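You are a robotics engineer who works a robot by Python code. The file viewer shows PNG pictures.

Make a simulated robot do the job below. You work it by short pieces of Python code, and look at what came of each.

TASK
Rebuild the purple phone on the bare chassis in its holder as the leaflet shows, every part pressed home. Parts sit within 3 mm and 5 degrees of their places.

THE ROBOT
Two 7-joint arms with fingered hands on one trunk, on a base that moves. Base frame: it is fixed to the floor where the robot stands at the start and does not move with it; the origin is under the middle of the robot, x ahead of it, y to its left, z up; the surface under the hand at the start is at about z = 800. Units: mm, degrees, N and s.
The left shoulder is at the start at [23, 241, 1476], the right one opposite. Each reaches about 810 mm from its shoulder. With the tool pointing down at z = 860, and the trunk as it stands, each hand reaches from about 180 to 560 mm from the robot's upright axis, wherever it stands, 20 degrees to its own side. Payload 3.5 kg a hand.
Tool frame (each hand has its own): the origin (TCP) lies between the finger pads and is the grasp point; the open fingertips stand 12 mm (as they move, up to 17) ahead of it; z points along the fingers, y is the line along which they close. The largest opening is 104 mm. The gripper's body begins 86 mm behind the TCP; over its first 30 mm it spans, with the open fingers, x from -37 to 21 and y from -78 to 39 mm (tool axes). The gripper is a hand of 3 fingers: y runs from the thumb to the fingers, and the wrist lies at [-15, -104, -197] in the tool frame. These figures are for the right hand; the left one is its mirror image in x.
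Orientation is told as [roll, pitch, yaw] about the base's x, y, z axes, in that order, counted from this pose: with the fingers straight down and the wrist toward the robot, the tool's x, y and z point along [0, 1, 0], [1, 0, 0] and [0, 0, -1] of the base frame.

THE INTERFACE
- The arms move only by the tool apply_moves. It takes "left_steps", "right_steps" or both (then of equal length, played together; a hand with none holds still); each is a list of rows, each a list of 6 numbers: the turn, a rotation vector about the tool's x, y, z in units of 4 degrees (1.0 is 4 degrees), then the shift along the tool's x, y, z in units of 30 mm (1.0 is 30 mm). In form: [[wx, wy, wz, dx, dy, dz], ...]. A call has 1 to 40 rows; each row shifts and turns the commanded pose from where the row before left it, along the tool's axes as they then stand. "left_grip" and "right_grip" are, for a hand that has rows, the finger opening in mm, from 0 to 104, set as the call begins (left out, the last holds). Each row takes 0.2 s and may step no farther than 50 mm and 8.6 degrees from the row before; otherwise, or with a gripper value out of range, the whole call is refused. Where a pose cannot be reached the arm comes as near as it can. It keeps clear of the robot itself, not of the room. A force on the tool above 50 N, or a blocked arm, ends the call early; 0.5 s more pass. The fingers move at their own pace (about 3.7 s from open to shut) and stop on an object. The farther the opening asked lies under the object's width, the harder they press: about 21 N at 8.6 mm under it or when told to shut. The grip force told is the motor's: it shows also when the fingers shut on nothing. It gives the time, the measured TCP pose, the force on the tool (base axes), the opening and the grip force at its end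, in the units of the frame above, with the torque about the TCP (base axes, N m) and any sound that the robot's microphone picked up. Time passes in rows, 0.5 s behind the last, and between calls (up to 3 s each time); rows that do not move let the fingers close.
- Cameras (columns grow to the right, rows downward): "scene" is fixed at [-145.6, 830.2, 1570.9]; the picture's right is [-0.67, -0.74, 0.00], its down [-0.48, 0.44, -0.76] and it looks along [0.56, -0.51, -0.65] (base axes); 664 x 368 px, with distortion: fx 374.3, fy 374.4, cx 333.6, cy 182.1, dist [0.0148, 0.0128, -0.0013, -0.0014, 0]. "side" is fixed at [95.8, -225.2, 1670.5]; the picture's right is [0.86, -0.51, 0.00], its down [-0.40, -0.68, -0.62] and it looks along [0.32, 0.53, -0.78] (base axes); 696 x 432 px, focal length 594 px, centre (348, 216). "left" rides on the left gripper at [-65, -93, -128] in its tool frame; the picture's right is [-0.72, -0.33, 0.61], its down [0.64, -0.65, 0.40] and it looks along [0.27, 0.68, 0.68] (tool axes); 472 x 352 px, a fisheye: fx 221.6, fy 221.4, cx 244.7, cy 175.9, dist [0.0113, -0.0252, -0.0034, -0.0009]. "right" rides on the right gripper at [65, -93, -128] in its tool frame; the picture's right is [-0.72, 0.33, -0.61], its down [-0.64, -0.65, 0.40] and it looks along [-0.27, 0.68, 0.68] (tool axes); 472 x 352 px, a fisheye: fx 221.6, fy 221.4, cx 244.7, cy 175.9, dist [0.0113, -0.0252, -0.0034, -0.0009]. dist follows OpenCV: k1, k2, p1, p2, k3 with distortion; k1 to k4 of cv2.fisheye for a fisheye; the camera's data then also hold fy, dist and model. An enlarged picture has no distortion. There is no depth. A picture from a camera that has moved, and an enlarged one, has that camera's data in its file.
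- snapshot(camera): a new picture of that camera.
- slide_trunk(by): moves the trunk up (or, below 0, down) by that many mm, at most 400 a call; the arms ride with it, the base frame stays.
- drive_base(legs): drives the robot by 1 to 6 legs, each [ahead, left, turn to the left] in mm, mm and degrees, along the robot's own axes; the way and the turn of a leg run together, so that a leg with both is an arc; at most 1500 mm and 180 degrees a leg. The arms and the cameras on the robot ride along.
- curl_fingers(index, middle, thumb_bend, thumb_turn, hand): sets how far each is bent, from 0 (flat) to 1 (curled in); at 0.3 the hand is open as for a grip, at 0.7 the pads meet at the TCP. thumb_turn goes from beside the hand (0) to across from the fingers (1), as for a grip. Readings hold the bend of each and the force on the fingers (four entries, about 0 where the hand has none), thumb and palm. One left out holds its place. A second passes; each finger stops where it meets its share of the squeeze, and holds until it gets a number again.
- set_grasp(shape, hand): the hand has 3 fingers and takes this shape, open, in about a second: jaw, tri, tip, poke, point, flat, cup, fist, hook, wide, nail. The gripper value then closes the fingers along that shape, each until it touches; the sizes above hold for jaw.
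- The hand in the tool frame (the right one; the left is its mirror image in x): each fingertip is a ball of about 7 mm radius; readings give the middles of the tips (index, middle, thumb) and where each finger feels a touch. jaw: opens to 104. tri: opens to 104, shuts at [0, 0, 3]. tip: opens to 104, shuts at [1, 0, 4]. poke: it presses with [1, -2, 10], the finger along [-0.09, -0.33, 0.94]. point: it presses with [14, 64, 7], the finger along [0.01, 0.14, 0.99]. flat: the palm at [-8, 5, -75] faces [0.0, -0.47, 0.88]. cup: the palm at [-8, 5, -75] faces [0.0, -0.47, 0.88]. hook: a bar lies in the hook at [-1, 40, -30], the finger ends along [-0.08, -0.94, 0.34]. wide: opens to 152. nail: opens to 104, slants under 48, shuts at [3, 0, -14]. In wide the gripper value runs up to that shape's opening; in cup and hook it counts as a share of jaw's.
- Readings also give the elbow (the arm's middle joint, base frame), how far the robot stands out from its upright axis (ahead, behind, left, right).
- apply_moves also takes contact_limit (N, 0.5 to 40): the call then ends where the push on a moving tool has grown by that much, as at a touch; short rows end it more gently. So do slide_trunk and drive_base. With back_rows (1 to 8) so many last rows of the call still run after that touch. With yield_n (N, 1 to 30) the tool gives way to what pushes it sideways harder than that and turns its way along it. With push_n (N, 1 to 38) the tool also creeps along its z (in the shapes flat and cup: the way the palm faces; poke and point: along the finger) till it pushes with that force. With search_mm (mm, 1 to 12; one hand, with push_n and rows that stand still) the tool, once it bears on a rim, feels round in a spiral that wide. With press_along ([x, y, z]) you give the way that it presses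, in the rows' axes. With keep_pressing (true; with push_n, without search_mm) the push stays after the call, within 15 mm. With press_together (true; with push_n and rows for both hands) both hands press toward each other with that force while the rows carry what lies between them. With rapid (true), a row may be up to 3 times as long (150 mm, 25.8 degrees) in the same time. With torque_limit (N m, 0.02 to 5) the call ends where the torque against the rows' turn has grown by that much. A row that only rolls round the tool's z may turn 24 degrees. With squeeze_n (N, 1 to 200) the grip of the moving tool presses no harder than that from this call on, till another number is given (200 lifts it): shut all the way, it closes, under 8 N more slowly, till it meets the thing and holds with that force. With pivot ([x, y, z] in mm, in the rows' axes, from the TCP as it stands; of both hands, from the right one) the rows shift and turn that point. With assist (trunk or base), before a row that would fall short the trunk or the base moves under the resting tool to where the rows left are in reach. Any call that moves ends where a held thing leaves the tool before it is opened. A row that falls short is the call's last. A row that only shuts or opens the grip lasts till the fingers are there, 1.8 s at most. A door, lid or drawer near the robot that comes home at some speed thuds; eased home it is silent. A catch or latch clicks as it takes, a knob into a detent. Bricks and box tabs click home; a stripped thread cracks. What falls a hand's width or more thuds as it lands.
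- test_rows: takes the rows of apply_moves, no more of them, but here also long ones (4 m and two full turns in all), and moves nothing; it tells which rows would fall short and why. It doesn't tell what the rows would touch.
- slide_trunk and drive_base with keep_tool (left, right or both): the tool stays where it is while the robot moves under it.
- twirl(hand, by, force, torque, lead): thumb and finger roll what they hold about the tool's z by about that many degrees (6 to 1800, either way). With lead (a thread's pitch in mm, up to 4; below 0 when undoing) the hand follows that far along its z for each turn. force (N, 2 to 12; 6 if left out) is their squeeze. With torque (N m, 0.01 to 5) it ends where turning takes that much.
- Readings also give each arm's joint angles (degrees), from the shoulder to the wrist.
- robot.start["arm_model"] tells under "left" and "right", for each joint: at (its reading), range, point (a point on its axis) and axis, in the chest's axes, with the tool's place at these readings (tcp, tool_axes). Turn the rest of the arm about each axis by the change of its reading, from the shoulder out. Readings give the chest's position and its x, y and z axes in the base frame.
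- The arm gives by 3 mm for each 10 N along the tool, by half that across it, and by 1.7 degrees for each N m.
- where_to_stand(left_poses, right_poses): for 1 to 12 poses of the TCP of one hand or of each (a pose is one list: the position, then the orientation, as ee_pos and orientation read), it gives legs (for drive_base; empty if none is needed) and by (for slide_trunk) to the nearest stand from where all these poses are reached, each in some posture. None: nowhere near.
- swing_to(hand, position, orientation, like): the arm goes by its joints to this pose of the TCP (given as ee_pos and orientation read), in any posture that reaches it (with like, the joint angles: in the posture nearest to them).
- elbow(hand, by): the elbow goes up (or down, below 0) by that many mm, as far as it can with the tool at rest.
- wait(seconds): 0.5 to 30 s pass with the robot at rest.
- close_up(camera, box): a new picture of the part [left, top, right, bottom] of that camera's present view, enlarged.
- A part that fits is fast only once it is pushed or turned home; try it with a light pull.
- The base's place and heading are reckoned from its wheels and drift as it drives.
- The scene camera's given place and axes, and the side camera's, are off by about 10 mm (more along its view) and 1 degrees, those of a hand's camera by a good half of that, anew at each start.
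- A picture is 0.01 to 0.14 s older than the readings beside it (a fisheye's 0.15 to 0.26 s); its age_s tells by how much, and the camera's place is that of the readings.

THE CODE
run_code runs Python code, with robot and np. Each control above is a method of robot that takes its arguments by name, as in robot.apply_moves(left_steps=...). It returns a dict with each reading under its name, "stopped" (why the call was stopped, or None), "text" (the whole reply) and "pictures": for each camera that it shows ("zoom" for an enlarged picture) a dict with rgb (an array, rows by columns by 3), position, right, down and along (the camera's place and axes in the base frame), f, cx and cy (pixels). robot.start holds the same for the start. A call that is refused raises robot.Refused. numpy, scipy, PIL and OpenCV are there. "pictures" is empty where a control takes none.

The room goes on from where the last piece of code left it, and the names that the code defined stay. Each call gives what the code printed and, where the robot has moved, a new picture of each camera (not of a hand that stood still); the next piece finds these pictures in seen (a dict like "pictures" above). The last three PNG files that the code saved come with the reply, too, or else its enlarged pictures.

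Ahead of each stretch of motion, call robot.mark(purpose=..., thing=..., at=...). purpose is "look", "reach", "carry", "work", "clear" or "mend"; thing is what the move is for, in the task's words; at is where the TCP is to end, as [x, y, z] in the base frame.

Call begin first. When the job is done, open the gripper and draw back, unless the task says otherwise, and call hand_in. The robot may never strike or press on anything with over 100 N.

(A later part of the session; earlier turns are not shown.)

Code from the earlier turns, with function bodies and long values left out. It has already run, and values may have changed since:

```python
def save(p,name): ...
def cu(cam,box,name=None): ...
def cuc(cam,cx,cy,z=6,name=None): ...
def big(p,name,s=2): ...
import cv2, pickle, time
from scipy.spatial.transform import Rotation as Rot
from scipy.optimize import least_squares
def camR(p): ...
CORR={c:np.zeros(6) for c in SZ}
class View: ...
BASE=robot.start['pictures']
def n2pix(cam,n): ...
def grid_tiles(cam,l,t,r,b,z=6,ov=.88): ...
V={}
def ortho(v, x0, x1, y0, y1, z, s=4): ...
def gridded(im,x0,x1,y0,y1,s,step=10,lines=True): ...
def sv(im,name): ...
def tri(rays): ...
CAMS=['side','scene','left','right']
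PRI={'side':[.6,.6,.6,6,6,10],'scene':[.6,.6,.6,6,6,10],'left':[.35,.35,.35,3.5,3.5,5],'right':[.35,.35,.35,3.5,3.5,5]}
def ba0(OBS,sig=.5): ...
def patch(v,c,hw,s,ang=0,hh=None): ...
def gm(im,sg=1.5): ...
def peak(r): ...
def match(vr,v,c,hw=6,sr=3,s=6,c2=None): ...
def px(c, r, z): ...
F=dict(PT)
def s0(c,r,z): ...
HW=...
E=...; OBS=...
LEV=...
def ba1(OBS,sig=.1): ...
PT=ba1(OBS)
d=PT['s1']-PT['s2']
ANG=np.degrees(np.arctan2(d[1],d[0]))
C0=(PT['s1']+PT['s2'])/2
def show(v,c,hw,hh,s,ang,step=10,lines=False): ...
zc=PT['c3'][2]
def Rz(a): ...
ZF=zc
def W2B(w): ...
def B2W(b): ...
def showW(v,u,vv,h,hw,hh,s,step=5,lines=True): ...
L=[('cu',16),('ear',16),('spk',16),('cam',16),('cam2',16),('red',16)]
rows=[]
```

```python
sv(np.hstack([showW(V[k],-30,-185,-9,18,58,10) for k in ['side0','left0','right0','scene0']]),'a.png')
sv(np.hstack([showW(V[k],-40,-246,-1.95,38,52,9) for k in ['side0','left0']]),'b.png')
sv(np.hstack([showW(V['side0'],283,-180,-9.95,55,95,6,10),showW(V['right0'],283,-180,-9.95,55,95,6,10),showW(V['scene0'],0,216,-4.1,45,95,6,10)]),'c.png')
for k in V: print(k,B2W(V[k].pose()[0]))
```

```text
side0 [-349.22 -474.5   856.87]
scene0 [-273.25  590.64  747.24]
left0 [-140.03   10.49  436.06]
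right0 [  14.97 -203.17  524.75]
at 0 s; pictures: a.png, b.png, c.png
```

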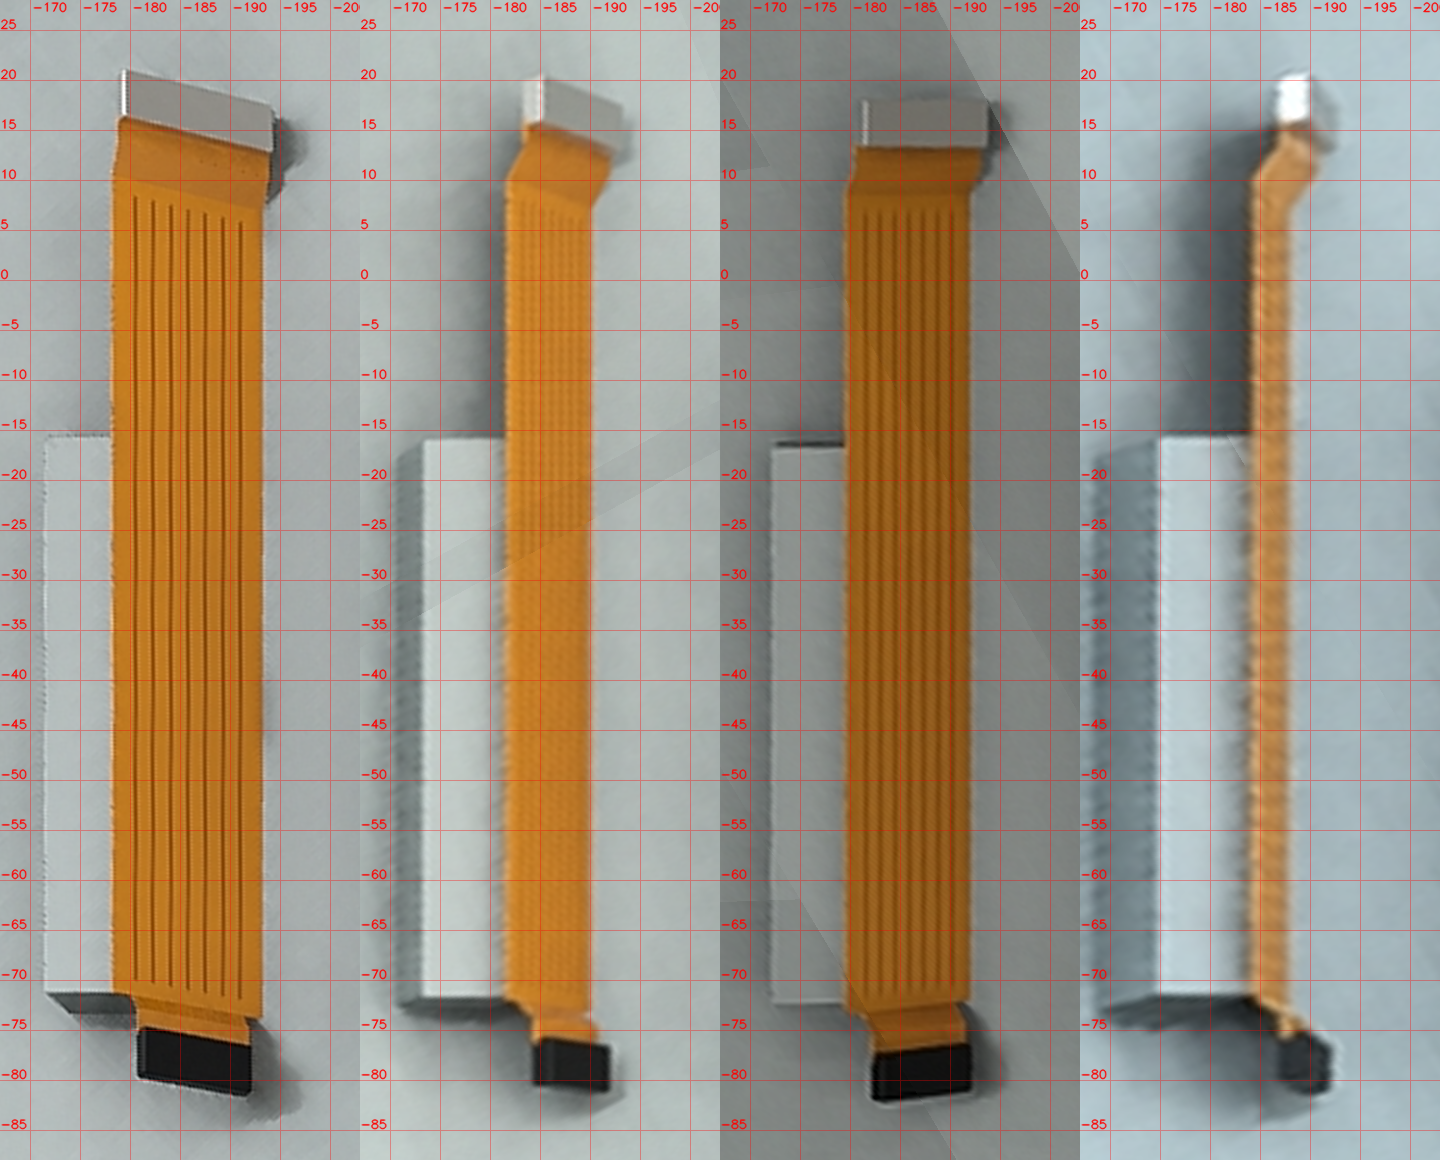

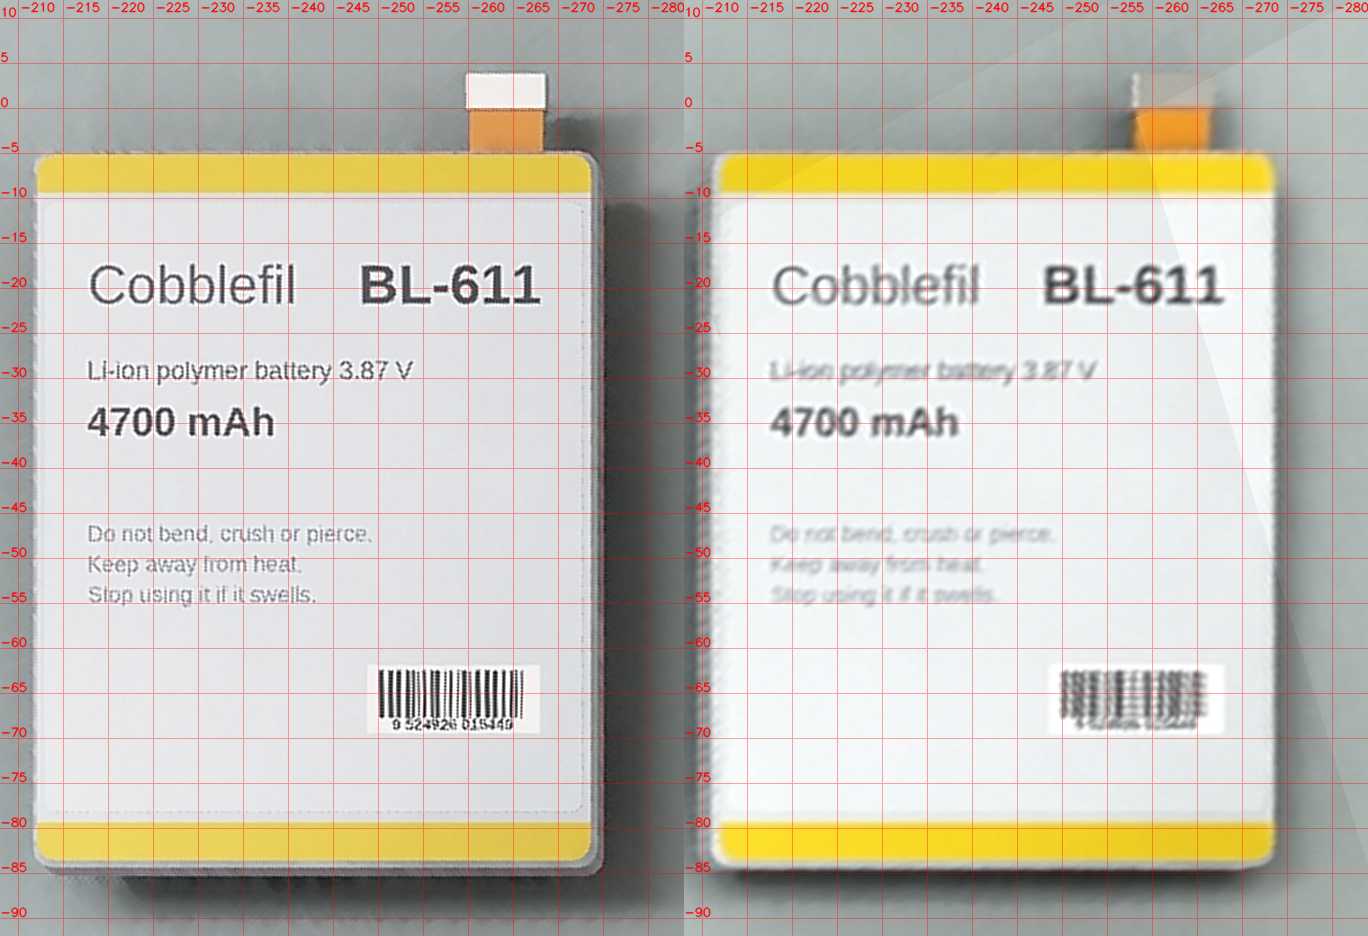

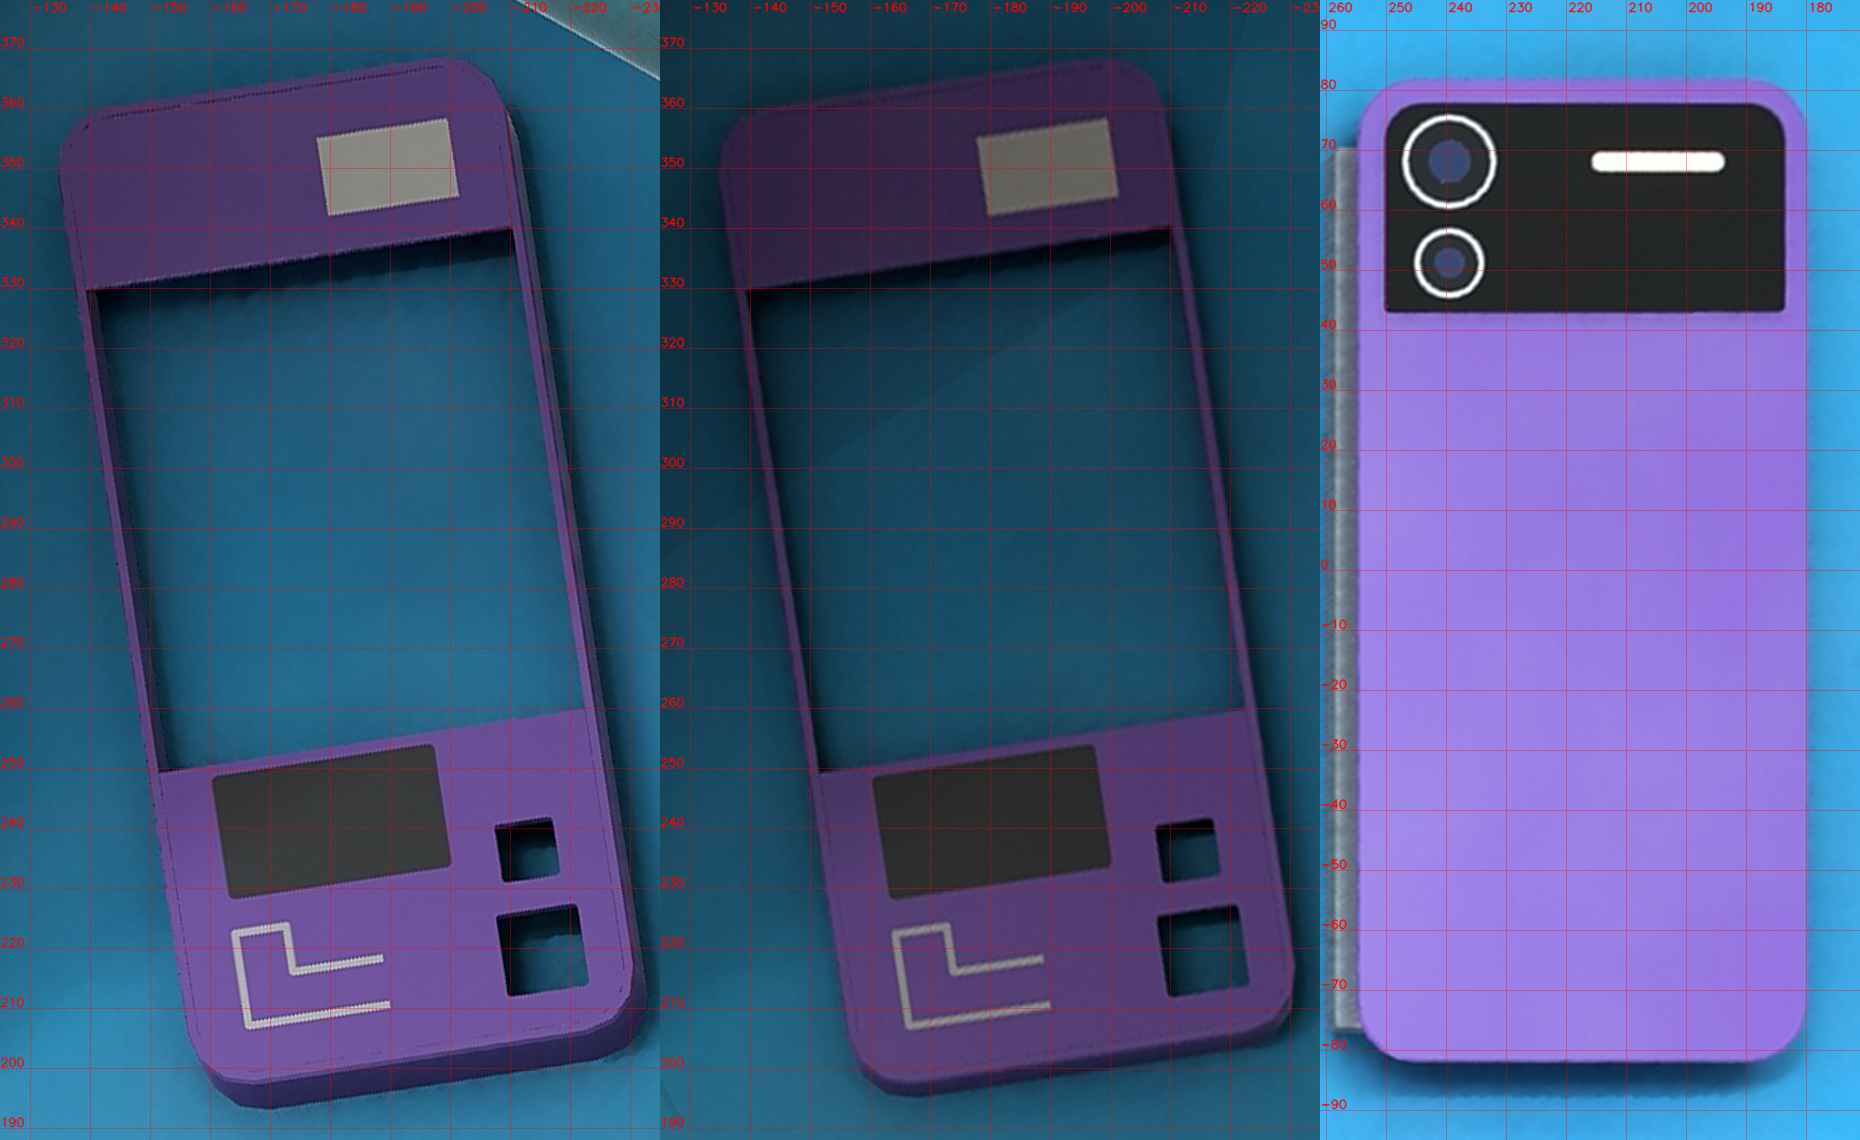

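```python
big(cuc('side',262,110),'a.png')
big(cuc('left',272,272,8),'b.png')
big(cuc('left',222,160,8),'c.png')
```

```text
at 0 s; pictures: a.png, b.png, c.png
```

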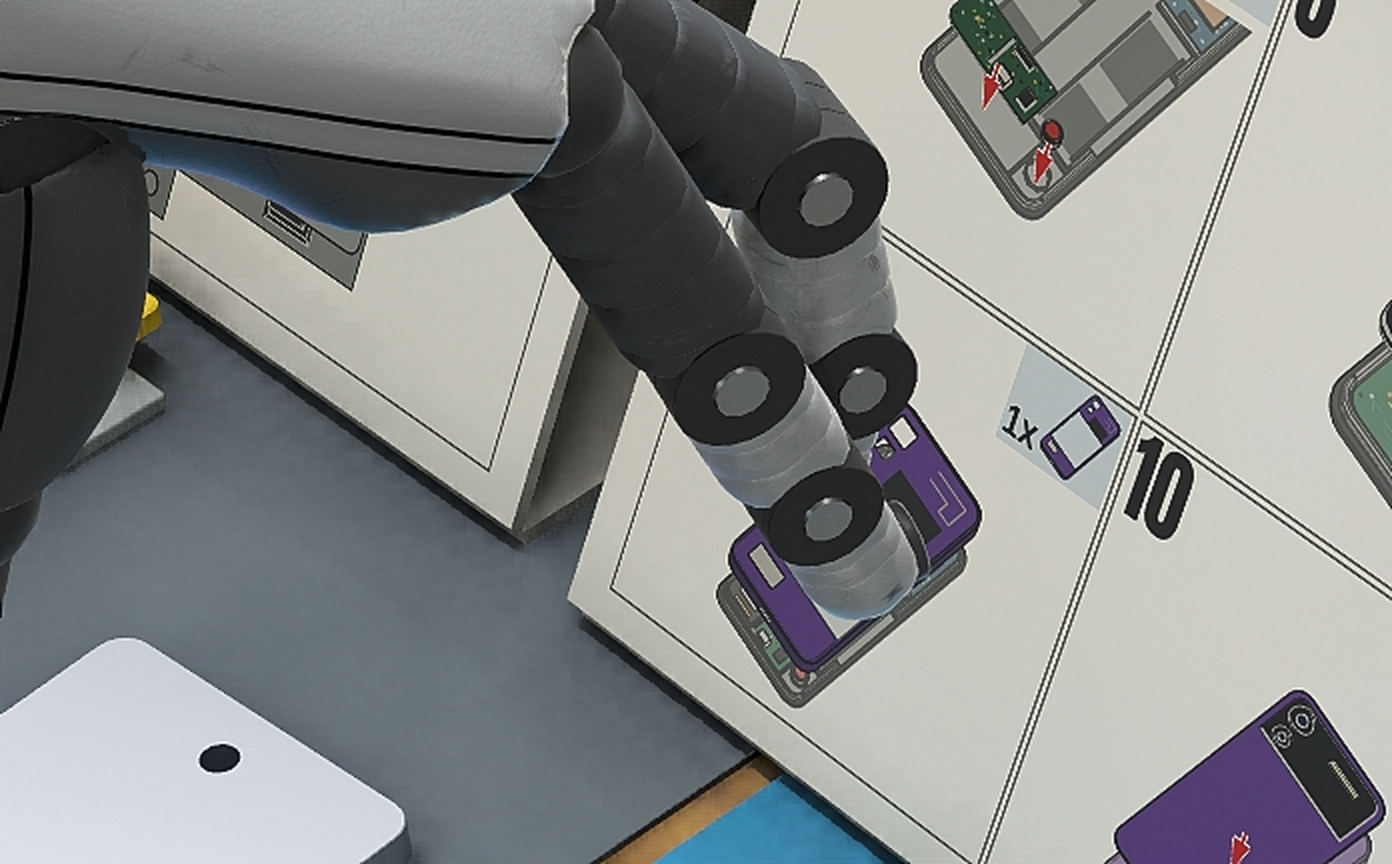

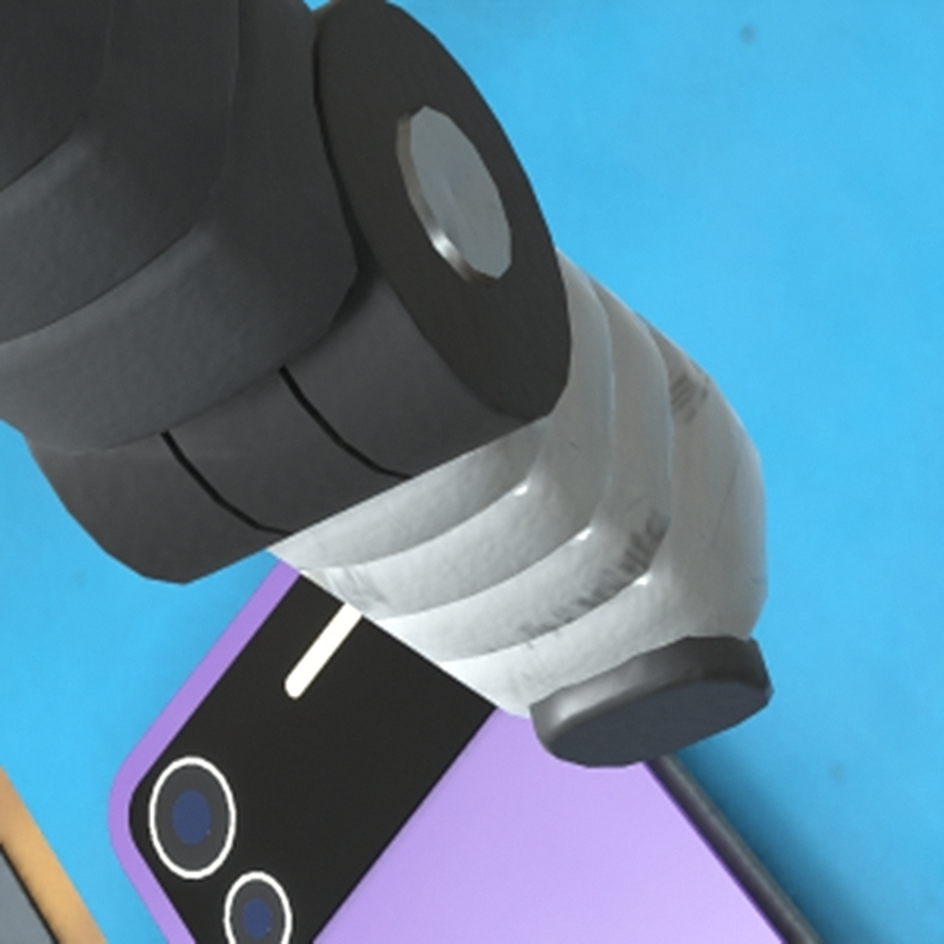

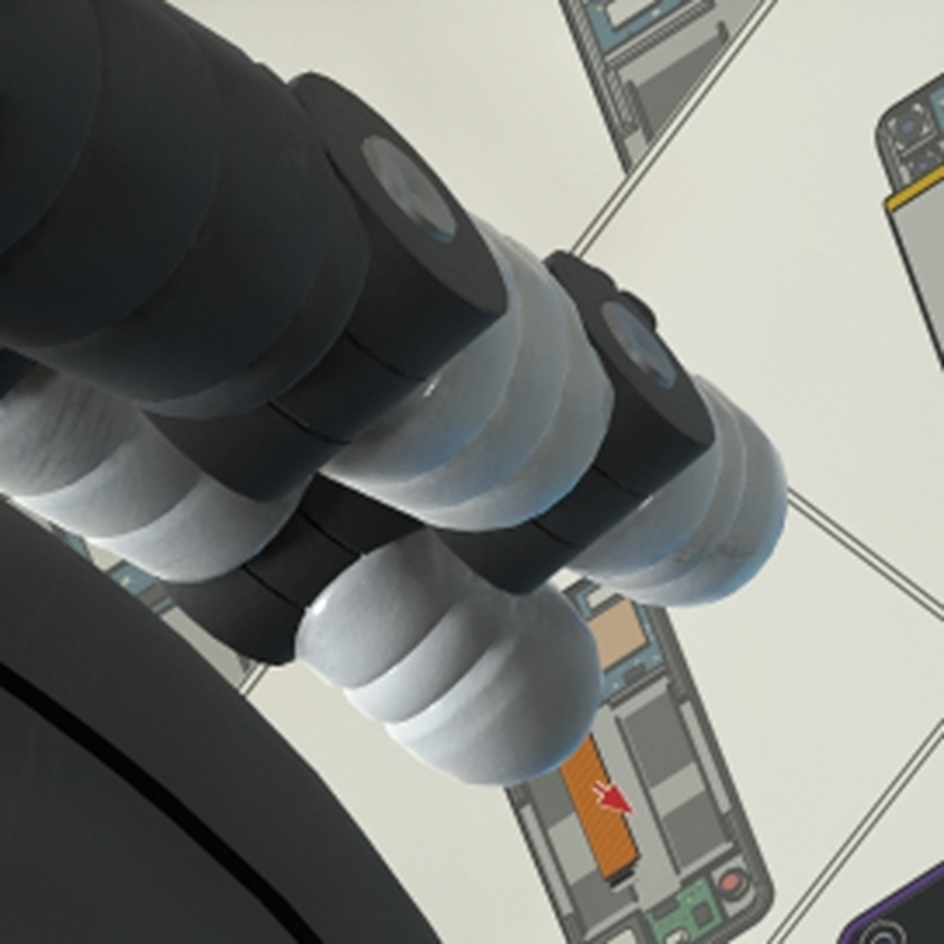

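```python
big(cuc('scene',368,145),'a.png')
big(cuc('side',200,135),'b.png')
big(cuc('scene',392,32),'c.png')
```

```text
at 0 s; pictures: a.png, b.png, c.png
```

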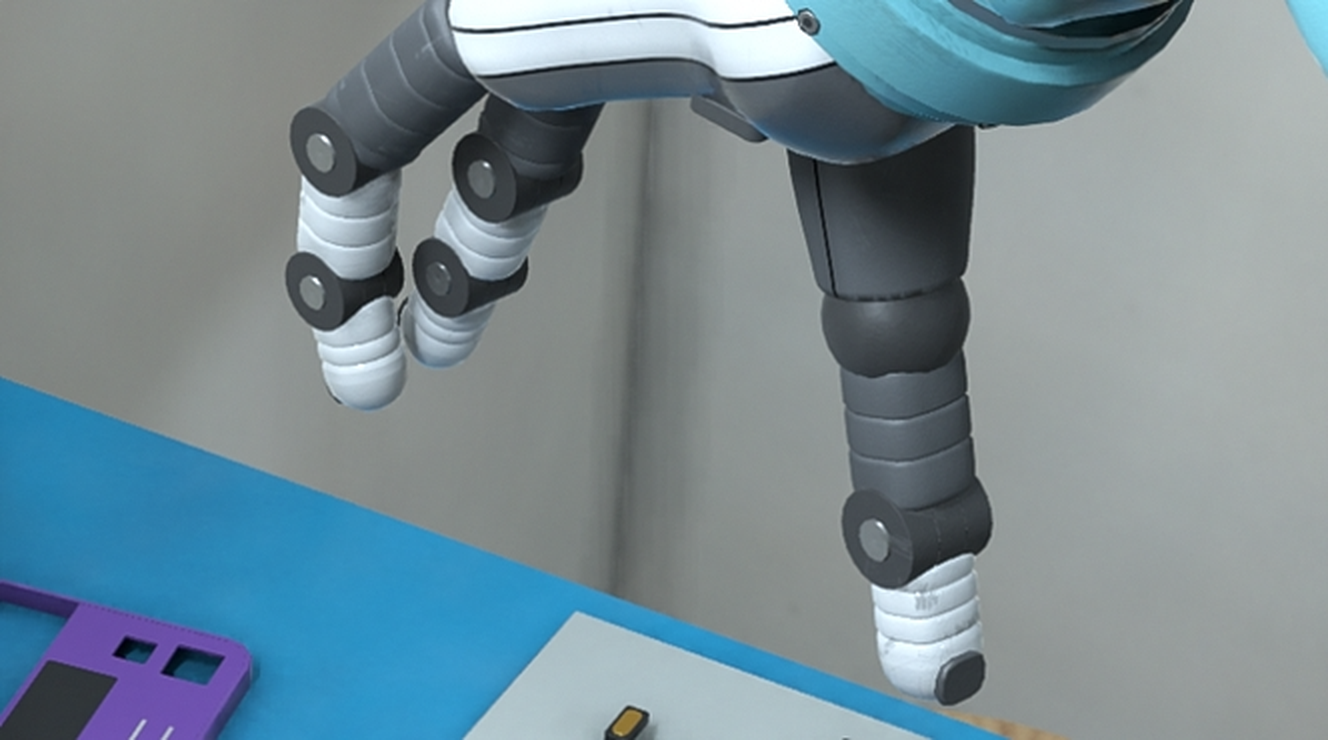

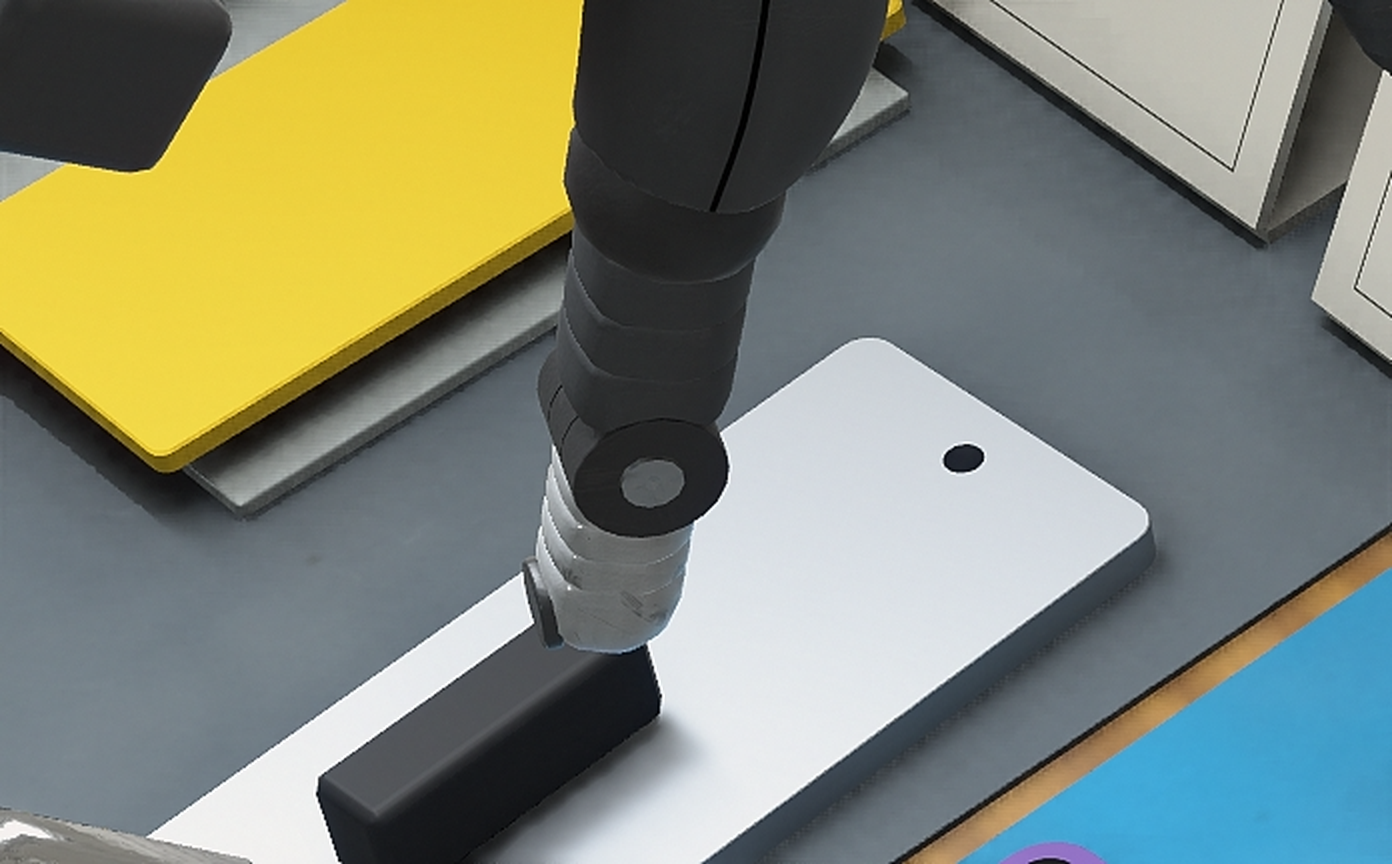

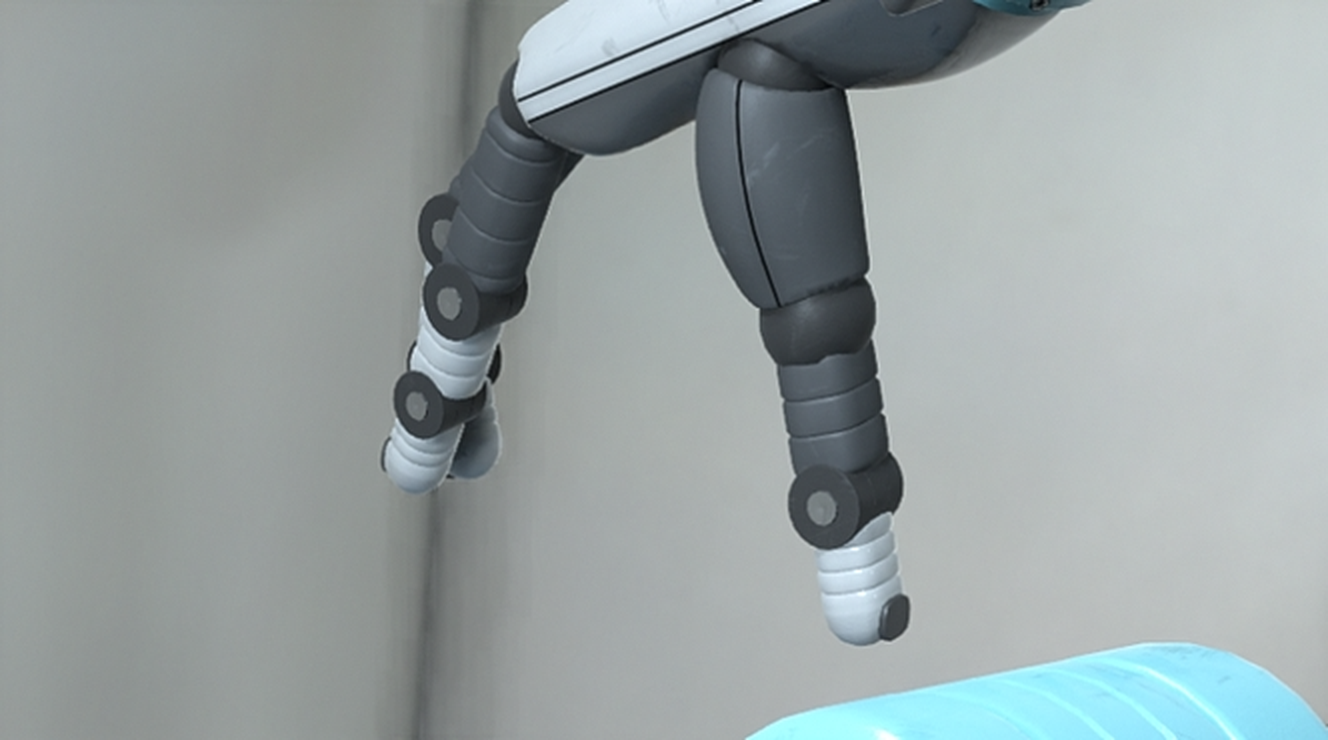

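```python
R0T=np.array([[0,1,0],[1,0,0],[0,0,-1.]]).T
def ori2R(o): return Rot.from_euler('xyz',o,degrees=True).as_matrix()@R0T
def R2ori(R): return Rot.from_matrix(R@R0T.T).as_euler('xyz',degrees=True)
AM=robot.start['arm_model']
def rod(a,t):
    K=np.array([[0,-a[2],a[1]],[a[2],0,-a[0]],[-a[1],a[0],0]]); return np.eye(3)+np.sin(t)*K+(1-np.cos(t))*K@K
def fk(h,q,st):
    m=AM[h]; R=np.eye(3); t=np.zeros(3); pts=[]
    for i in range(7):
        a=np.array(m['axis'][i]); a=a/np.linalg.norm(a); p=np.array(m['point'][i]); pts.append(R@p+t)
        Ri=rod(a,np.radians(q[i]-m['at'][i])); t=R@(p-Ri@p)+t; R=R@Ri
    Rc=np.array(st['chest axes']).T; pc=np.array(st['chest position'])
    return pc+Rc@(R@np.array(m['tcp'])+t), Rc@R@np.array(m['tool_axes']).T, pc+np.array(pts)@Rc.T
def ik(h,p,R,q0,st,wc=0.02):
    rg=np.array(AM[h]['range']); mid=rg.mean(1); half=(rg[:,1]-rg[:,0])/2
    def res(q):
        a,b,_=fk(h,q,st); return np.r_[a-p,np.degrees(Rot.from_matrix(b@R.T).as_rotvec())*3,0.003*(q-q0),wc*10*((q-mid)/half)**5]
    s=least_squares(res,np.clip(q0,rg[:,0]+1,rg[:,1]-1),bounds=(rg[:,0],rg[:,1])); return s.x,np.linalg.norm(s.fun[:6])
S=robot.start
print(fk('left',S['left_joint angles'],S)[0])
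def rows_between(p0,Ra,p1,Rb,n=1):
    out=[];w=Rot.from_matrix(Ra.T@Rb).as_rotvec();R=Ra
    for i in range(n):
        out.append(list(np.degrees(w)/n/4)+list(R.T@(np.array(p1)-p0)/n/30)); R=R@Rot.from_rotvec(w/n).as_matrix()
    return [[float(x) for x in r] for r in out]
for nm,w,yaw in [('board',[106,-128,-8],0),('ear',[105,-247,-8],0),('seat',[55,-8,0],0),('sub',[-65,8,0],0),('bat',[-44,-243,0],-90),('batseat',[-11,0,5],-90),('back',[0,217,0],-90),('frame',[283,-182,-5],98.5)]:
    for h in ['left','right']:
        if h=='right' and yaw==-90: yaw=90
        r=robot.test_rows(**{h+'_steps':rows_between(np.array(S[h+'_ee_pos']),ori2R(S[h+'_orientation']),W2B(w),ori2R([0,0,ANG+yaw]),20)})
        print(nm,h,r['text'][:420].replace('\n',' | '))
```

```text
[ 259.96  360.31 1125.6 ]
board left every row is in reach | left fingertips at the last pose, as now bent (base frame): [[494.0, 246.0, 808.0], [490.0, 263.0, 807.0], [380.0, 219.0, 809.0]]
board right right hand would fall short: row 11, 12, 13, 14, 15, 16, 17, 18, 19, 20 (row 11: the arm would meet the robot's body; short by 16.0 mm and 1.0 degrees; no clear posture reaches the last pose from here; it does with the base 71.0 mm ahead and 71.0 to the left and the trunk moved by -150.0; with assist the robot looks for a place from which the rows are in reach) | right fingertips at the last pose, as now bent (base fra
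ear left left hand would fall short: row 20 (row 20: the arm is stretched; short by 12.0 mm and 0.0 degrees; the last pose is in reach with the trunk moved by -100.0 mm; with assist the robot looks for a place from which the rows are in reach) | left fingertips at the last pose, as now bent (base frame): [[527.0, 132.0, 808.0], [523.0, 149.0, 807.0], [413.0, 104.0, 809.0]]
ear right right hand would fall short: row 14, 15, 16, 17, 18, 19, 20 (row 14: the arm would meet the robot's body; short by 10.0 mm and 0.0 degrees; the last pose is in reach with the trunk moved by -200.0 mm; with assist the robot looks for a place from which the rows are in reach) | right fingertips at the last pose, as now bent (base frame): [[524.0, 144.0, 808.0], [530.0, 128.0, 807.0], [413.0, 105.0, 809.0]]
seat left every row is in reach | left fingertips at the last pose, as now bent (base frame): [[410.0, 347.0, 814.0], [406.0, 363.0, 813.0], [297.0, 319.0, 815.0]]
seat right right hand would fall short: row 9, 10, 11, 12, 13, 14, 15, 16, 17, 18, 19, 20 (row 9: joint 2 at its end (1 is at the shoulder); short by 13.0 mm and 0.0 degrees; no clear posture reaches the last pose from here; it does with the base 0.0 mm ahead and 200.0 to the left and the trunk moved by -150.0; with assist the robot looks for a place from which the rows are in reach) | right fingertips at the last pose, as now be
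sub left every row is in reach | left fingertips at the last pose, as now bent (base frame): [[291.0, 328.0, 814.0], [287.0, 344.0, 813.0], [177.0, 300.0, 815.0]]
sub right right hand would fall short: row 10, 11, 12, 13, 14, 15, 16, 17, 18, 19, 20 (row 10: the arm would meet the robot's body; short by 16.0 mm and 1.0 degrees; no clear posture reaches the last pose from here; it does with the base 0.0 mm ahead and 200.0 to the left and the trunk moved by -150.0; with assist the robot looks for a place from which the rows are in reach) | right fingertips at the last pose, as now bent (base
bat left every row is in reach | left fingertips at the last pose, as now bent (base frame): [[336.0, 25.0, 816.0], [353.0, 29.0, 815.0], [308.0, 139.0, 817.0]]
bat right right hand would fall short: row 19, 20 (row 19: the arm is stretched; short by 21.0 mm and 5.0 degrees; the last pose is in reach with the trunk moved by -150.0 mm; with assist the robot looks for a place from which the rows are in reach) | right fingertips at the last pose, as now bent (base frame): [[304.0, 137.0, 816.0], [320.0, 142.0, 815.0], [343.0, 26.0, 817.0]]
batseat left every row is in reach | left fingertips at the last pose, as now bent (base frame): [[298.0, 267.0, 820.0], [315.0, 271.0, 819.0], [271.0, 381.0, 821.0]]
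batseat right right hand would fall short: row 12, 13, 14, 15, 16, 17, 18, 19, 20 (row 12: the arm would meet the robot's body; short by 8.0 mm and 2.0 degrees; no clear posture reaches the last pose from here; it does with the base 71.0 mm ahead and 71.0 to the left and the trunk moved by -300.0; with assist the robot looks for a place from which the rows are in reach) | right fingertips at the last pose, as now bent (base frame): 
back left left hand would fall short: row 18, 19, 20 (row 18: the arm is stretched; short by 17.0 mm and 4.0 degrees; the last pose is in reach with the trunk moved by -150.0 mm; with assist the robot looks for a place from which the rows are in reach) | left fingertips at the last pose, as now bent (base frame): [[247.0, 479.0, 814.0], [263.0, 483.0, 813.0], [219.0, 592.0, 815.0]]
back right right hand would fall short: row 8, 9, 10, 11, 12, 13, 14, 15, 16, 17, 18, 19, 20 (row 8: the arm would meet the robot's body; short by 18.0 mm and 3.0 degrees; no clear posture reaches the last pose from here; it does with the base 0.0 mm ahead and 300.0 to the left and the trunk moved by -300.0; with assist the robot looks for a place from which the rows are in reach) | right fingertips at the last pose, as now bent 
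frame left left hand would fall short: row 14, 15, 16, 17, 18, 19, 20 (row 14: the arm is stretched; short by 8.0 mm and 2.0 degrees; the last pose is in reach with the trunk moved by -450.0 mm; with assist the robot looks for a place from which the rows are in reach) | left fingertips at the last pose, as now bent (base frame): [[602.0, 289.0, 810.0], [586.0, 283.0, 809.0], [646.0, 181.0, 811.0]]
frame right right hand would fall short: row 9, 10, 11, 12, 13, 14, 15, 16, 17, 18, 19, 20 (row 9: joint 2 at its end (1 is at the shoulder); short by 16.0 mm and 4.0 degrees; no clear posture reaches the last pose from here; it does with the base 300.0 mm ahead and 0.0 to the left and the trunk moved by -300.0; with assist the robot looks for a place from which the rows are in reach) | right fingertips at the last pose, as now be
at 0 s; pictures: scene, side
```

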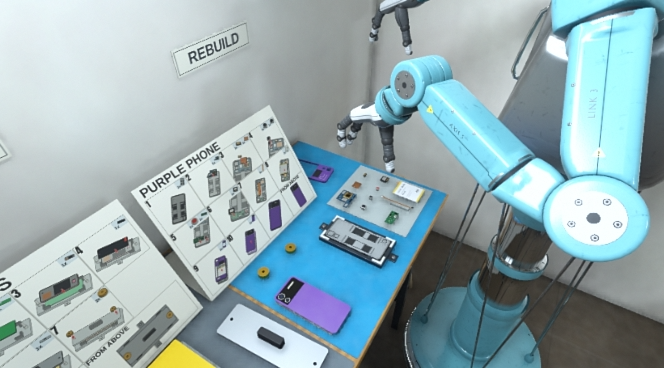

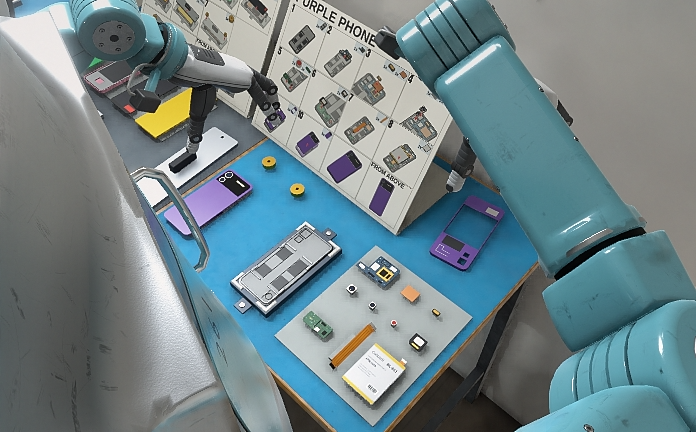

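```python
def fishview(cam,p):
    class FV(View):
        def sample(s,P):
            pp,R=s.pose(); q=(P-pp)@R; n=q[...,:2]/np.maximum(q[...,2:3],1e-3); uv=n2pix(cam,n)-.5
            return cv2.remap(p['rgb'],uv[...,0].astype(np.float32),uv[...,1].astype(np.float32),cv2.INTER_LINEAR)
    return FV(cam,[p])
sv(np.hstack([showW(fishview(c,BASE[c]),0,-500,-ZF,800,800,.4,100) for c in ['right','scene']]),'a.png')
S2=dict(S); S2['chest position']=list(np.array(S['chest position'])+[0,0,-150])
Rct=ori2R(S['right_orientation']).T@V['right0'].R0; pct=np.array([65,-93,-128.])
for yaw in [50,65,80,95]:
  for pitch in [-15,-30,-45]:
    R=ori2R([0,pitch,yaw]); pc=W2B([-10,-560,140]); p=pc-R@pct
    q,e=ik('right',p,R,np.array([30,20,-30,70,30,-60,30.]),S2)
    uv=[n2pix('right',(lambda d:d[:2]/d[2])((W2B(w)-pc)@(R@Rct))) for w in [[80,0,0],[-80,0,0],[105,-247,0],[-80,-247,0]]]
    print(yaw,pitch,B2W(p),q.round(),round(e,1),np.array(uv).round().tolist())
```

```text
50 -15 [ 128.44 -546.63   40.43] [ 37.  11. -17.  44.  68. -49. -70.] 0.0 [[93.0, 0.0], [44.0, -3.0], [110.0, 46.0], [12.0, 39.0]]
50 -30 [ 146.46 -534.76   75.65] [ 34.   8.  -3.  45.  78. -52. -86.] 0.0 [[61.0, 36.0], [21.0, 24.0], [74.0, 87.0], [-7.0, 66.0]]
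50 -45 [ 156.26 -528.31  115.25] [  34.    3.   10.   44.   86.  -59. -101.] 0.0 [[30.0, 72.0], [1.0, 50.0], [39.0, 127.0], [-20.0, 91.0]]
65 -15 [ 120.26 -511.26   40.43] [ 44.   7. -13.  32.  69. -60. -87.] 0.0 [[142.0, 19.0], [89.0, -1.0], [157.0, 70.0], [52.0, 35.0]]
65 -30 [ 134.6  -495.13   75.65] [ 42.   5.  -1.  31.  77. -64. -99.] 0.0 [[106.0, 61.0], [57.0, 35.0], [118.0, 113.0], [23.0, 69.0]]
65 -45 [ 142.39 -486.36  115.25] [  44.    3.   10.   26.   84.  -71. -110.] 0.0 [[69.0, 102.0], [27.0, 70.0], [81.0, 158.0], [-4.0, 102.0]]
80 -15 [ 103.21 -479.21   40.43] [  54.    2.  -13.   11.   70.  -67. -105.] 1.0 [[191.0, 49.0], [138.0, 18.0], [201.0, 101.0], [99.0, 46.0]]
80 -30 [ 112.88 -459.91   75.65] [  53.    5.  -20.   11.   94.  -71. -112.] 3.1 [[151.0, 92.0], [102.0, 58.0], [161.0, 145.0], [64.0, 86.0]]
80 -45 [ 118.14 -449.43  115.25] [  52.    6.  -18.   11.  106.  -78. -117.] 6.8 [[113.0, 136.0], [66.0, 99.0], [124.0, 191.0], [30.0, 125.0]]
95 -15 [  78.44 -452.66   40.43] [  55.    2.  -28.   11.   80.  -74. -112.] 5.5 [[235.0, 84.0], [187.0, 46.0], [240.0, 137.0], [147.0, 68.0]]
95 -30 [  82.79 -431.52   75.65] [  54.    3.  -28.   11.   95.  -80. -116.] 9.2 [[195.0, 127.0], [147.0, 89.0], [202.0, 180.0], [108.0, 111.0]]
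95 -45 [  85.15 -420.03  115.25] [  53.    5.  -30.   11.  110.  -86. -118.] 14.2 [[157.0, 172.0], [109.0, 133.0], [166.0, 226.0], [71.0, 155.0]]
at 0 s; pictures: a.png
```

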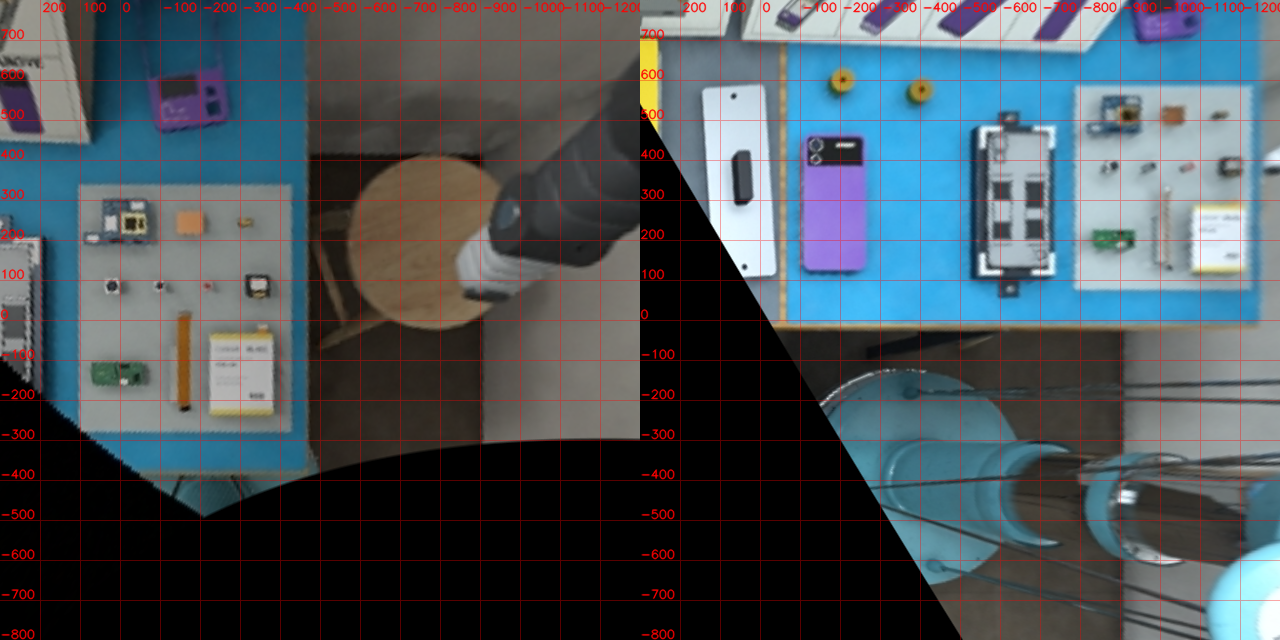

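```python
ST=dict(robot.start); LOG=[]
def upd(r,h='left',quiet=False):
    global ST
    ST={**ST,**{k:v for k,v in r.items() if k!='pictures'}}; LOG.append({k:v for k,v in r.items() if k!='pictures'})
    if not quiet:
        known=set(robot.start.keys())
        extra=[l for l in r['text'].split('\n') if l.split(':')[0] not in known]
        print('t',r['time_s'],'pos',r[h+'_ee_pos'],'W',B2W(r[h+'_ee_pos']),'ori',r[h+'_orientation'],'F',r[h+'_force'],'gap',r[h+'_finger_gap'],'gf',r[h+'_grip_force'],'ff',r[h+'_finger forces'],'tips',r[h+'_fingertips'],'stopped',r['stopped'],extra)
    return r
def cur(h='left'): return np.array(ST[h+'_ee_pos'],float),ori2R(ST[h+'_orientation'])
def path_rows(p0,Ra,pts,Rb=None,n=None,v=170,w=35,blend=25,rot=(0,1)):
    Rb=Ra if Rb is None else Rb
    P=[np.array(p0,float)]+[np.array(p,float) for p in pts]; Q=[P[0]]
    for i in range(1,len(P)-1):
        a,b=P[i-1]-P[i],P[i+1]-P[i]; la,lb=np.linalg.norm(a),np.linalg.norm(b)
        A=P[i]+a/la*min(blend,la*.5); Bq=P[i]+b/lb*min(blend,lb*.5)
        Q+=[(1-t)**2*A+2*t*(1-t)*P[i]+t*t*Bq for t in np.linspace(0,1,12)]
    Q=np.array(Q+[P[-1]]); s=np.r_[0,np.cumsum(np.linalg.norm(np.diff(Q,axis=0),axis=1)+1e-9)]
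    rv=Rot.from_matrix(Ra.T@Rb).as_rotvec(); ang=np.degrees(np.linalg.norm(rv))/(rot[1]-rot[0])
    if n is None: n=int(max(2,np.ceil(s[-1]/(v*.2)*1.3+1),np.ceil(ang/(w*.2)*1.3)))
    t=np.linspace(0,1,401); vel=np.minimum(1,np.minimum(t,1-t)/.22+.02); c=np.cumsum(vel); c=(c-c[0])/(c[-1]-c[0])
    fr=np.interp(np.arange(1,n+1)/n,t,c); rows=[]; p,R=P[0],Ra
    for f in fr:
        pn=np.array([np.interp(f*s[-1],s,Q[:,k]) for k in range(3)]); g=np.clip((f-rot[0])/(rot[1]-rot[0]),0,1); Rn=Ra@Rot.from_rotvec(rv*g).as_matrix()
        rows.append([float(x) for x in np.r_[np.degrees(Rot.from_matrix(R.T@Rn).as_rotvec())/4,R.T@(pn-p)/30]]); p,R=pn,Rn
    return rows
def go(pts,R=None,grip=None,n=None,v=170,w=35,blend=25,rot=(0,1),tail=0,test=False,**kw):
    p0,Ra=cur(); rows=path_rows(p0,Ra,pts,R,n,v,w,blend,rot)+[[0.]*6]*tail
    if test: print(len(rows),robot.test_rows(left_steps=rows)['text']); return
    if grip is not None: kw['left_grip']=grip
    return upd(robot.apply_moves(left_steps=rows,**kw))
RW=ori2R([0,0,ANG])
Rr=ori2R([0,-35,85]); pr=W2B([-55,-535,150])-Rr@pct
print(B2W(pr),ik('right',pr,Rr,np.array([30,20,-30,70,30,-60,30.]),S2))
rr=path_rows(*cur('right'),[pr+[0,0,150]],Rr,n=18)
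pl=W2B([106,-122,45])
lr=path_rows(*cur(),[pl+[0,0,150]],RW,n=18)
print(np.abs(np.array(rr)).max(0))
print(robot.test_rows(left_steps=lr,right_steps=rr)['text'])
```

```text
[  60.55 -419.88   98.49] (array([ 31.27,   6.05,  -9.15,  52.51,  82.91, -79.61, -94.61]), np.float64(0.0009741058403179662))
[0.5  0.46 1.45 0.33 0.4  0.33]
every row is in reach
left fingertips at the last pose, as now bent (base frame): [[492.0, 252.0, 1010.0], [488.0, 269.0, 1009.0], [378.0, 224.0, 1011.0]]
right fingertips at the last pose, as now bent (base frame): [[475.0, -7.0, 1098.0], [492.0, -7.0, 1097.0], [473.0, -104.0, 1031.0]]
at 0 s; pictures: scene, side
```

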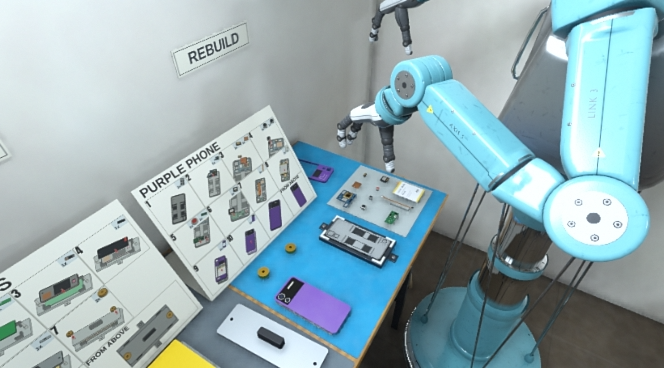

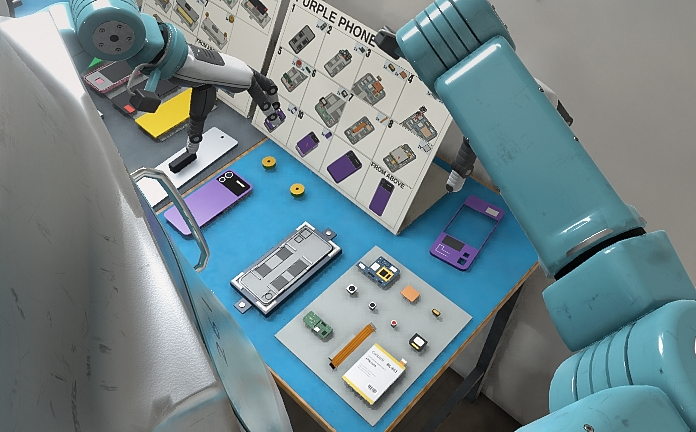

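```python
robot.mark(purpose='reach',thing='main board of the purple phone',at=[float(x) for x in pl])
r=upd(robot.set_grasp(shape='nail',hand='left'))
r=upd(robot.apply_moves(left_steps=lr,right_steps=rr,left_grip=52))
print(r['text'])
print(pl+[0,0,150],pr+[0,0,150])
```

```text
t 0.9 pos [259.2, 360.2, 1124.8] W [-28.33  41.89 307.1 ] ori [0.1, 0.0, 0.0] F [-0.1, 1.1, -0.1] gap 103.3 gf 0.0 ff [0.0, 0.0, 0.0, 0.0, 0.1, 0.0] tips [[-0.6, 57.9, 3.2], [8.8, -3.6, -41.3], [-0.5, -58.5, 1.5]] stopped None []
t 4.8 pos [434.2, 241.2, 1012.9] W [ 105.31 -122.2   195.2 ] ori [-0.1, 0.0, 16.5] F [0.5, 0.0, -0.3] gap 51.9 gf 0.0 ff [0.0, 0.0, 0.0, 0.0, 0.0, 0.0] tips [[0.6, 33.3, -11.4], [9.0, -3.8, -46.9], [0.4, -33.8, -12.0]] stopped None ["left joints allow a turn about the tool's z of: [210.0, -40.0]", "right joints allow a turn about the tool's z of: [50.0, -30.0]"]
time_s: 4.8
left_ee_pos: [434.2, 241.2, 1012.9]
left_orientation: [-0.1, 0.0, 16.5]
left_force: [0.5, 0.0, -0.3]
left_ft_torque: [0.01, 0.01, 0.0]
left_finger_gap: 51.9
left_grip_force: 0.0
left_shape: nail
left_bend: [0.56, 0.93, 0.38, 1.0]
left_finger forces: [0.0, 0.0, 0.0, 0.0, 0.0, 0.0]
left_fingertips: [[0.6, 33.3, -11.4], [9.0, -3.8, -46.9], [0.4, -33.8, -12.0]]
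left_joint angles: [2.2, 12.2, -13.4, 103.3, -7.4, -70.5, 33.9]
left_elbow: [59.6, 298.6, 1183.3]
right_ee_pos: [477.8, -56.3, 1067.0]
right_orientation: [0.1, -35.1, 85.1]
right_force: [0.2, -0.3, -0.7]
right_ft_torque: [-0.02, 0.0, 0.01]
right_finger_gap: 103.8
right_grip_force: 0.1
right_shape: jaw
right_bend: [0.3, 0.3, 0.3, 0.97]
right_finger forces: [0.0, 0.0, 0.0, 0.0, 0.1, 0.1]
right_fingertips: [[6.0, 58.1, 3.4], [-10.6, 58.6, 3.8], [-0.1, -59.0, 1.5]]
right_joint angles: [70.6, 22.2, -126.1, 52.0, 25.7, 52.6, 46.1]
right_elbow: [286.8, -333.4, 1364.2]
left joints allow a turn about the tool's z of: [210.0, -40.0]
right joints allow a turn about the tool's z of: [50.0, -30.0]
trunk travel left (down, up): [-570.0, 184.0]
robot x, y, heading: [-2.5, 2.4, 0.3]
stands out: [530.0, 240.0, 358.0, 408.0]
chest position: [4.3, -0.3, 1476.2]
chest axes: [[1.0, 0.0, -0.009], [0.0, 1.0, 0.0001], [0.009, -0.0001, 1.0]]
[ 434.8   241.59 1012.7 ] [ 476.47  -56.85 1066.19]
at 5 s; pictures: scene, right, left, side
```

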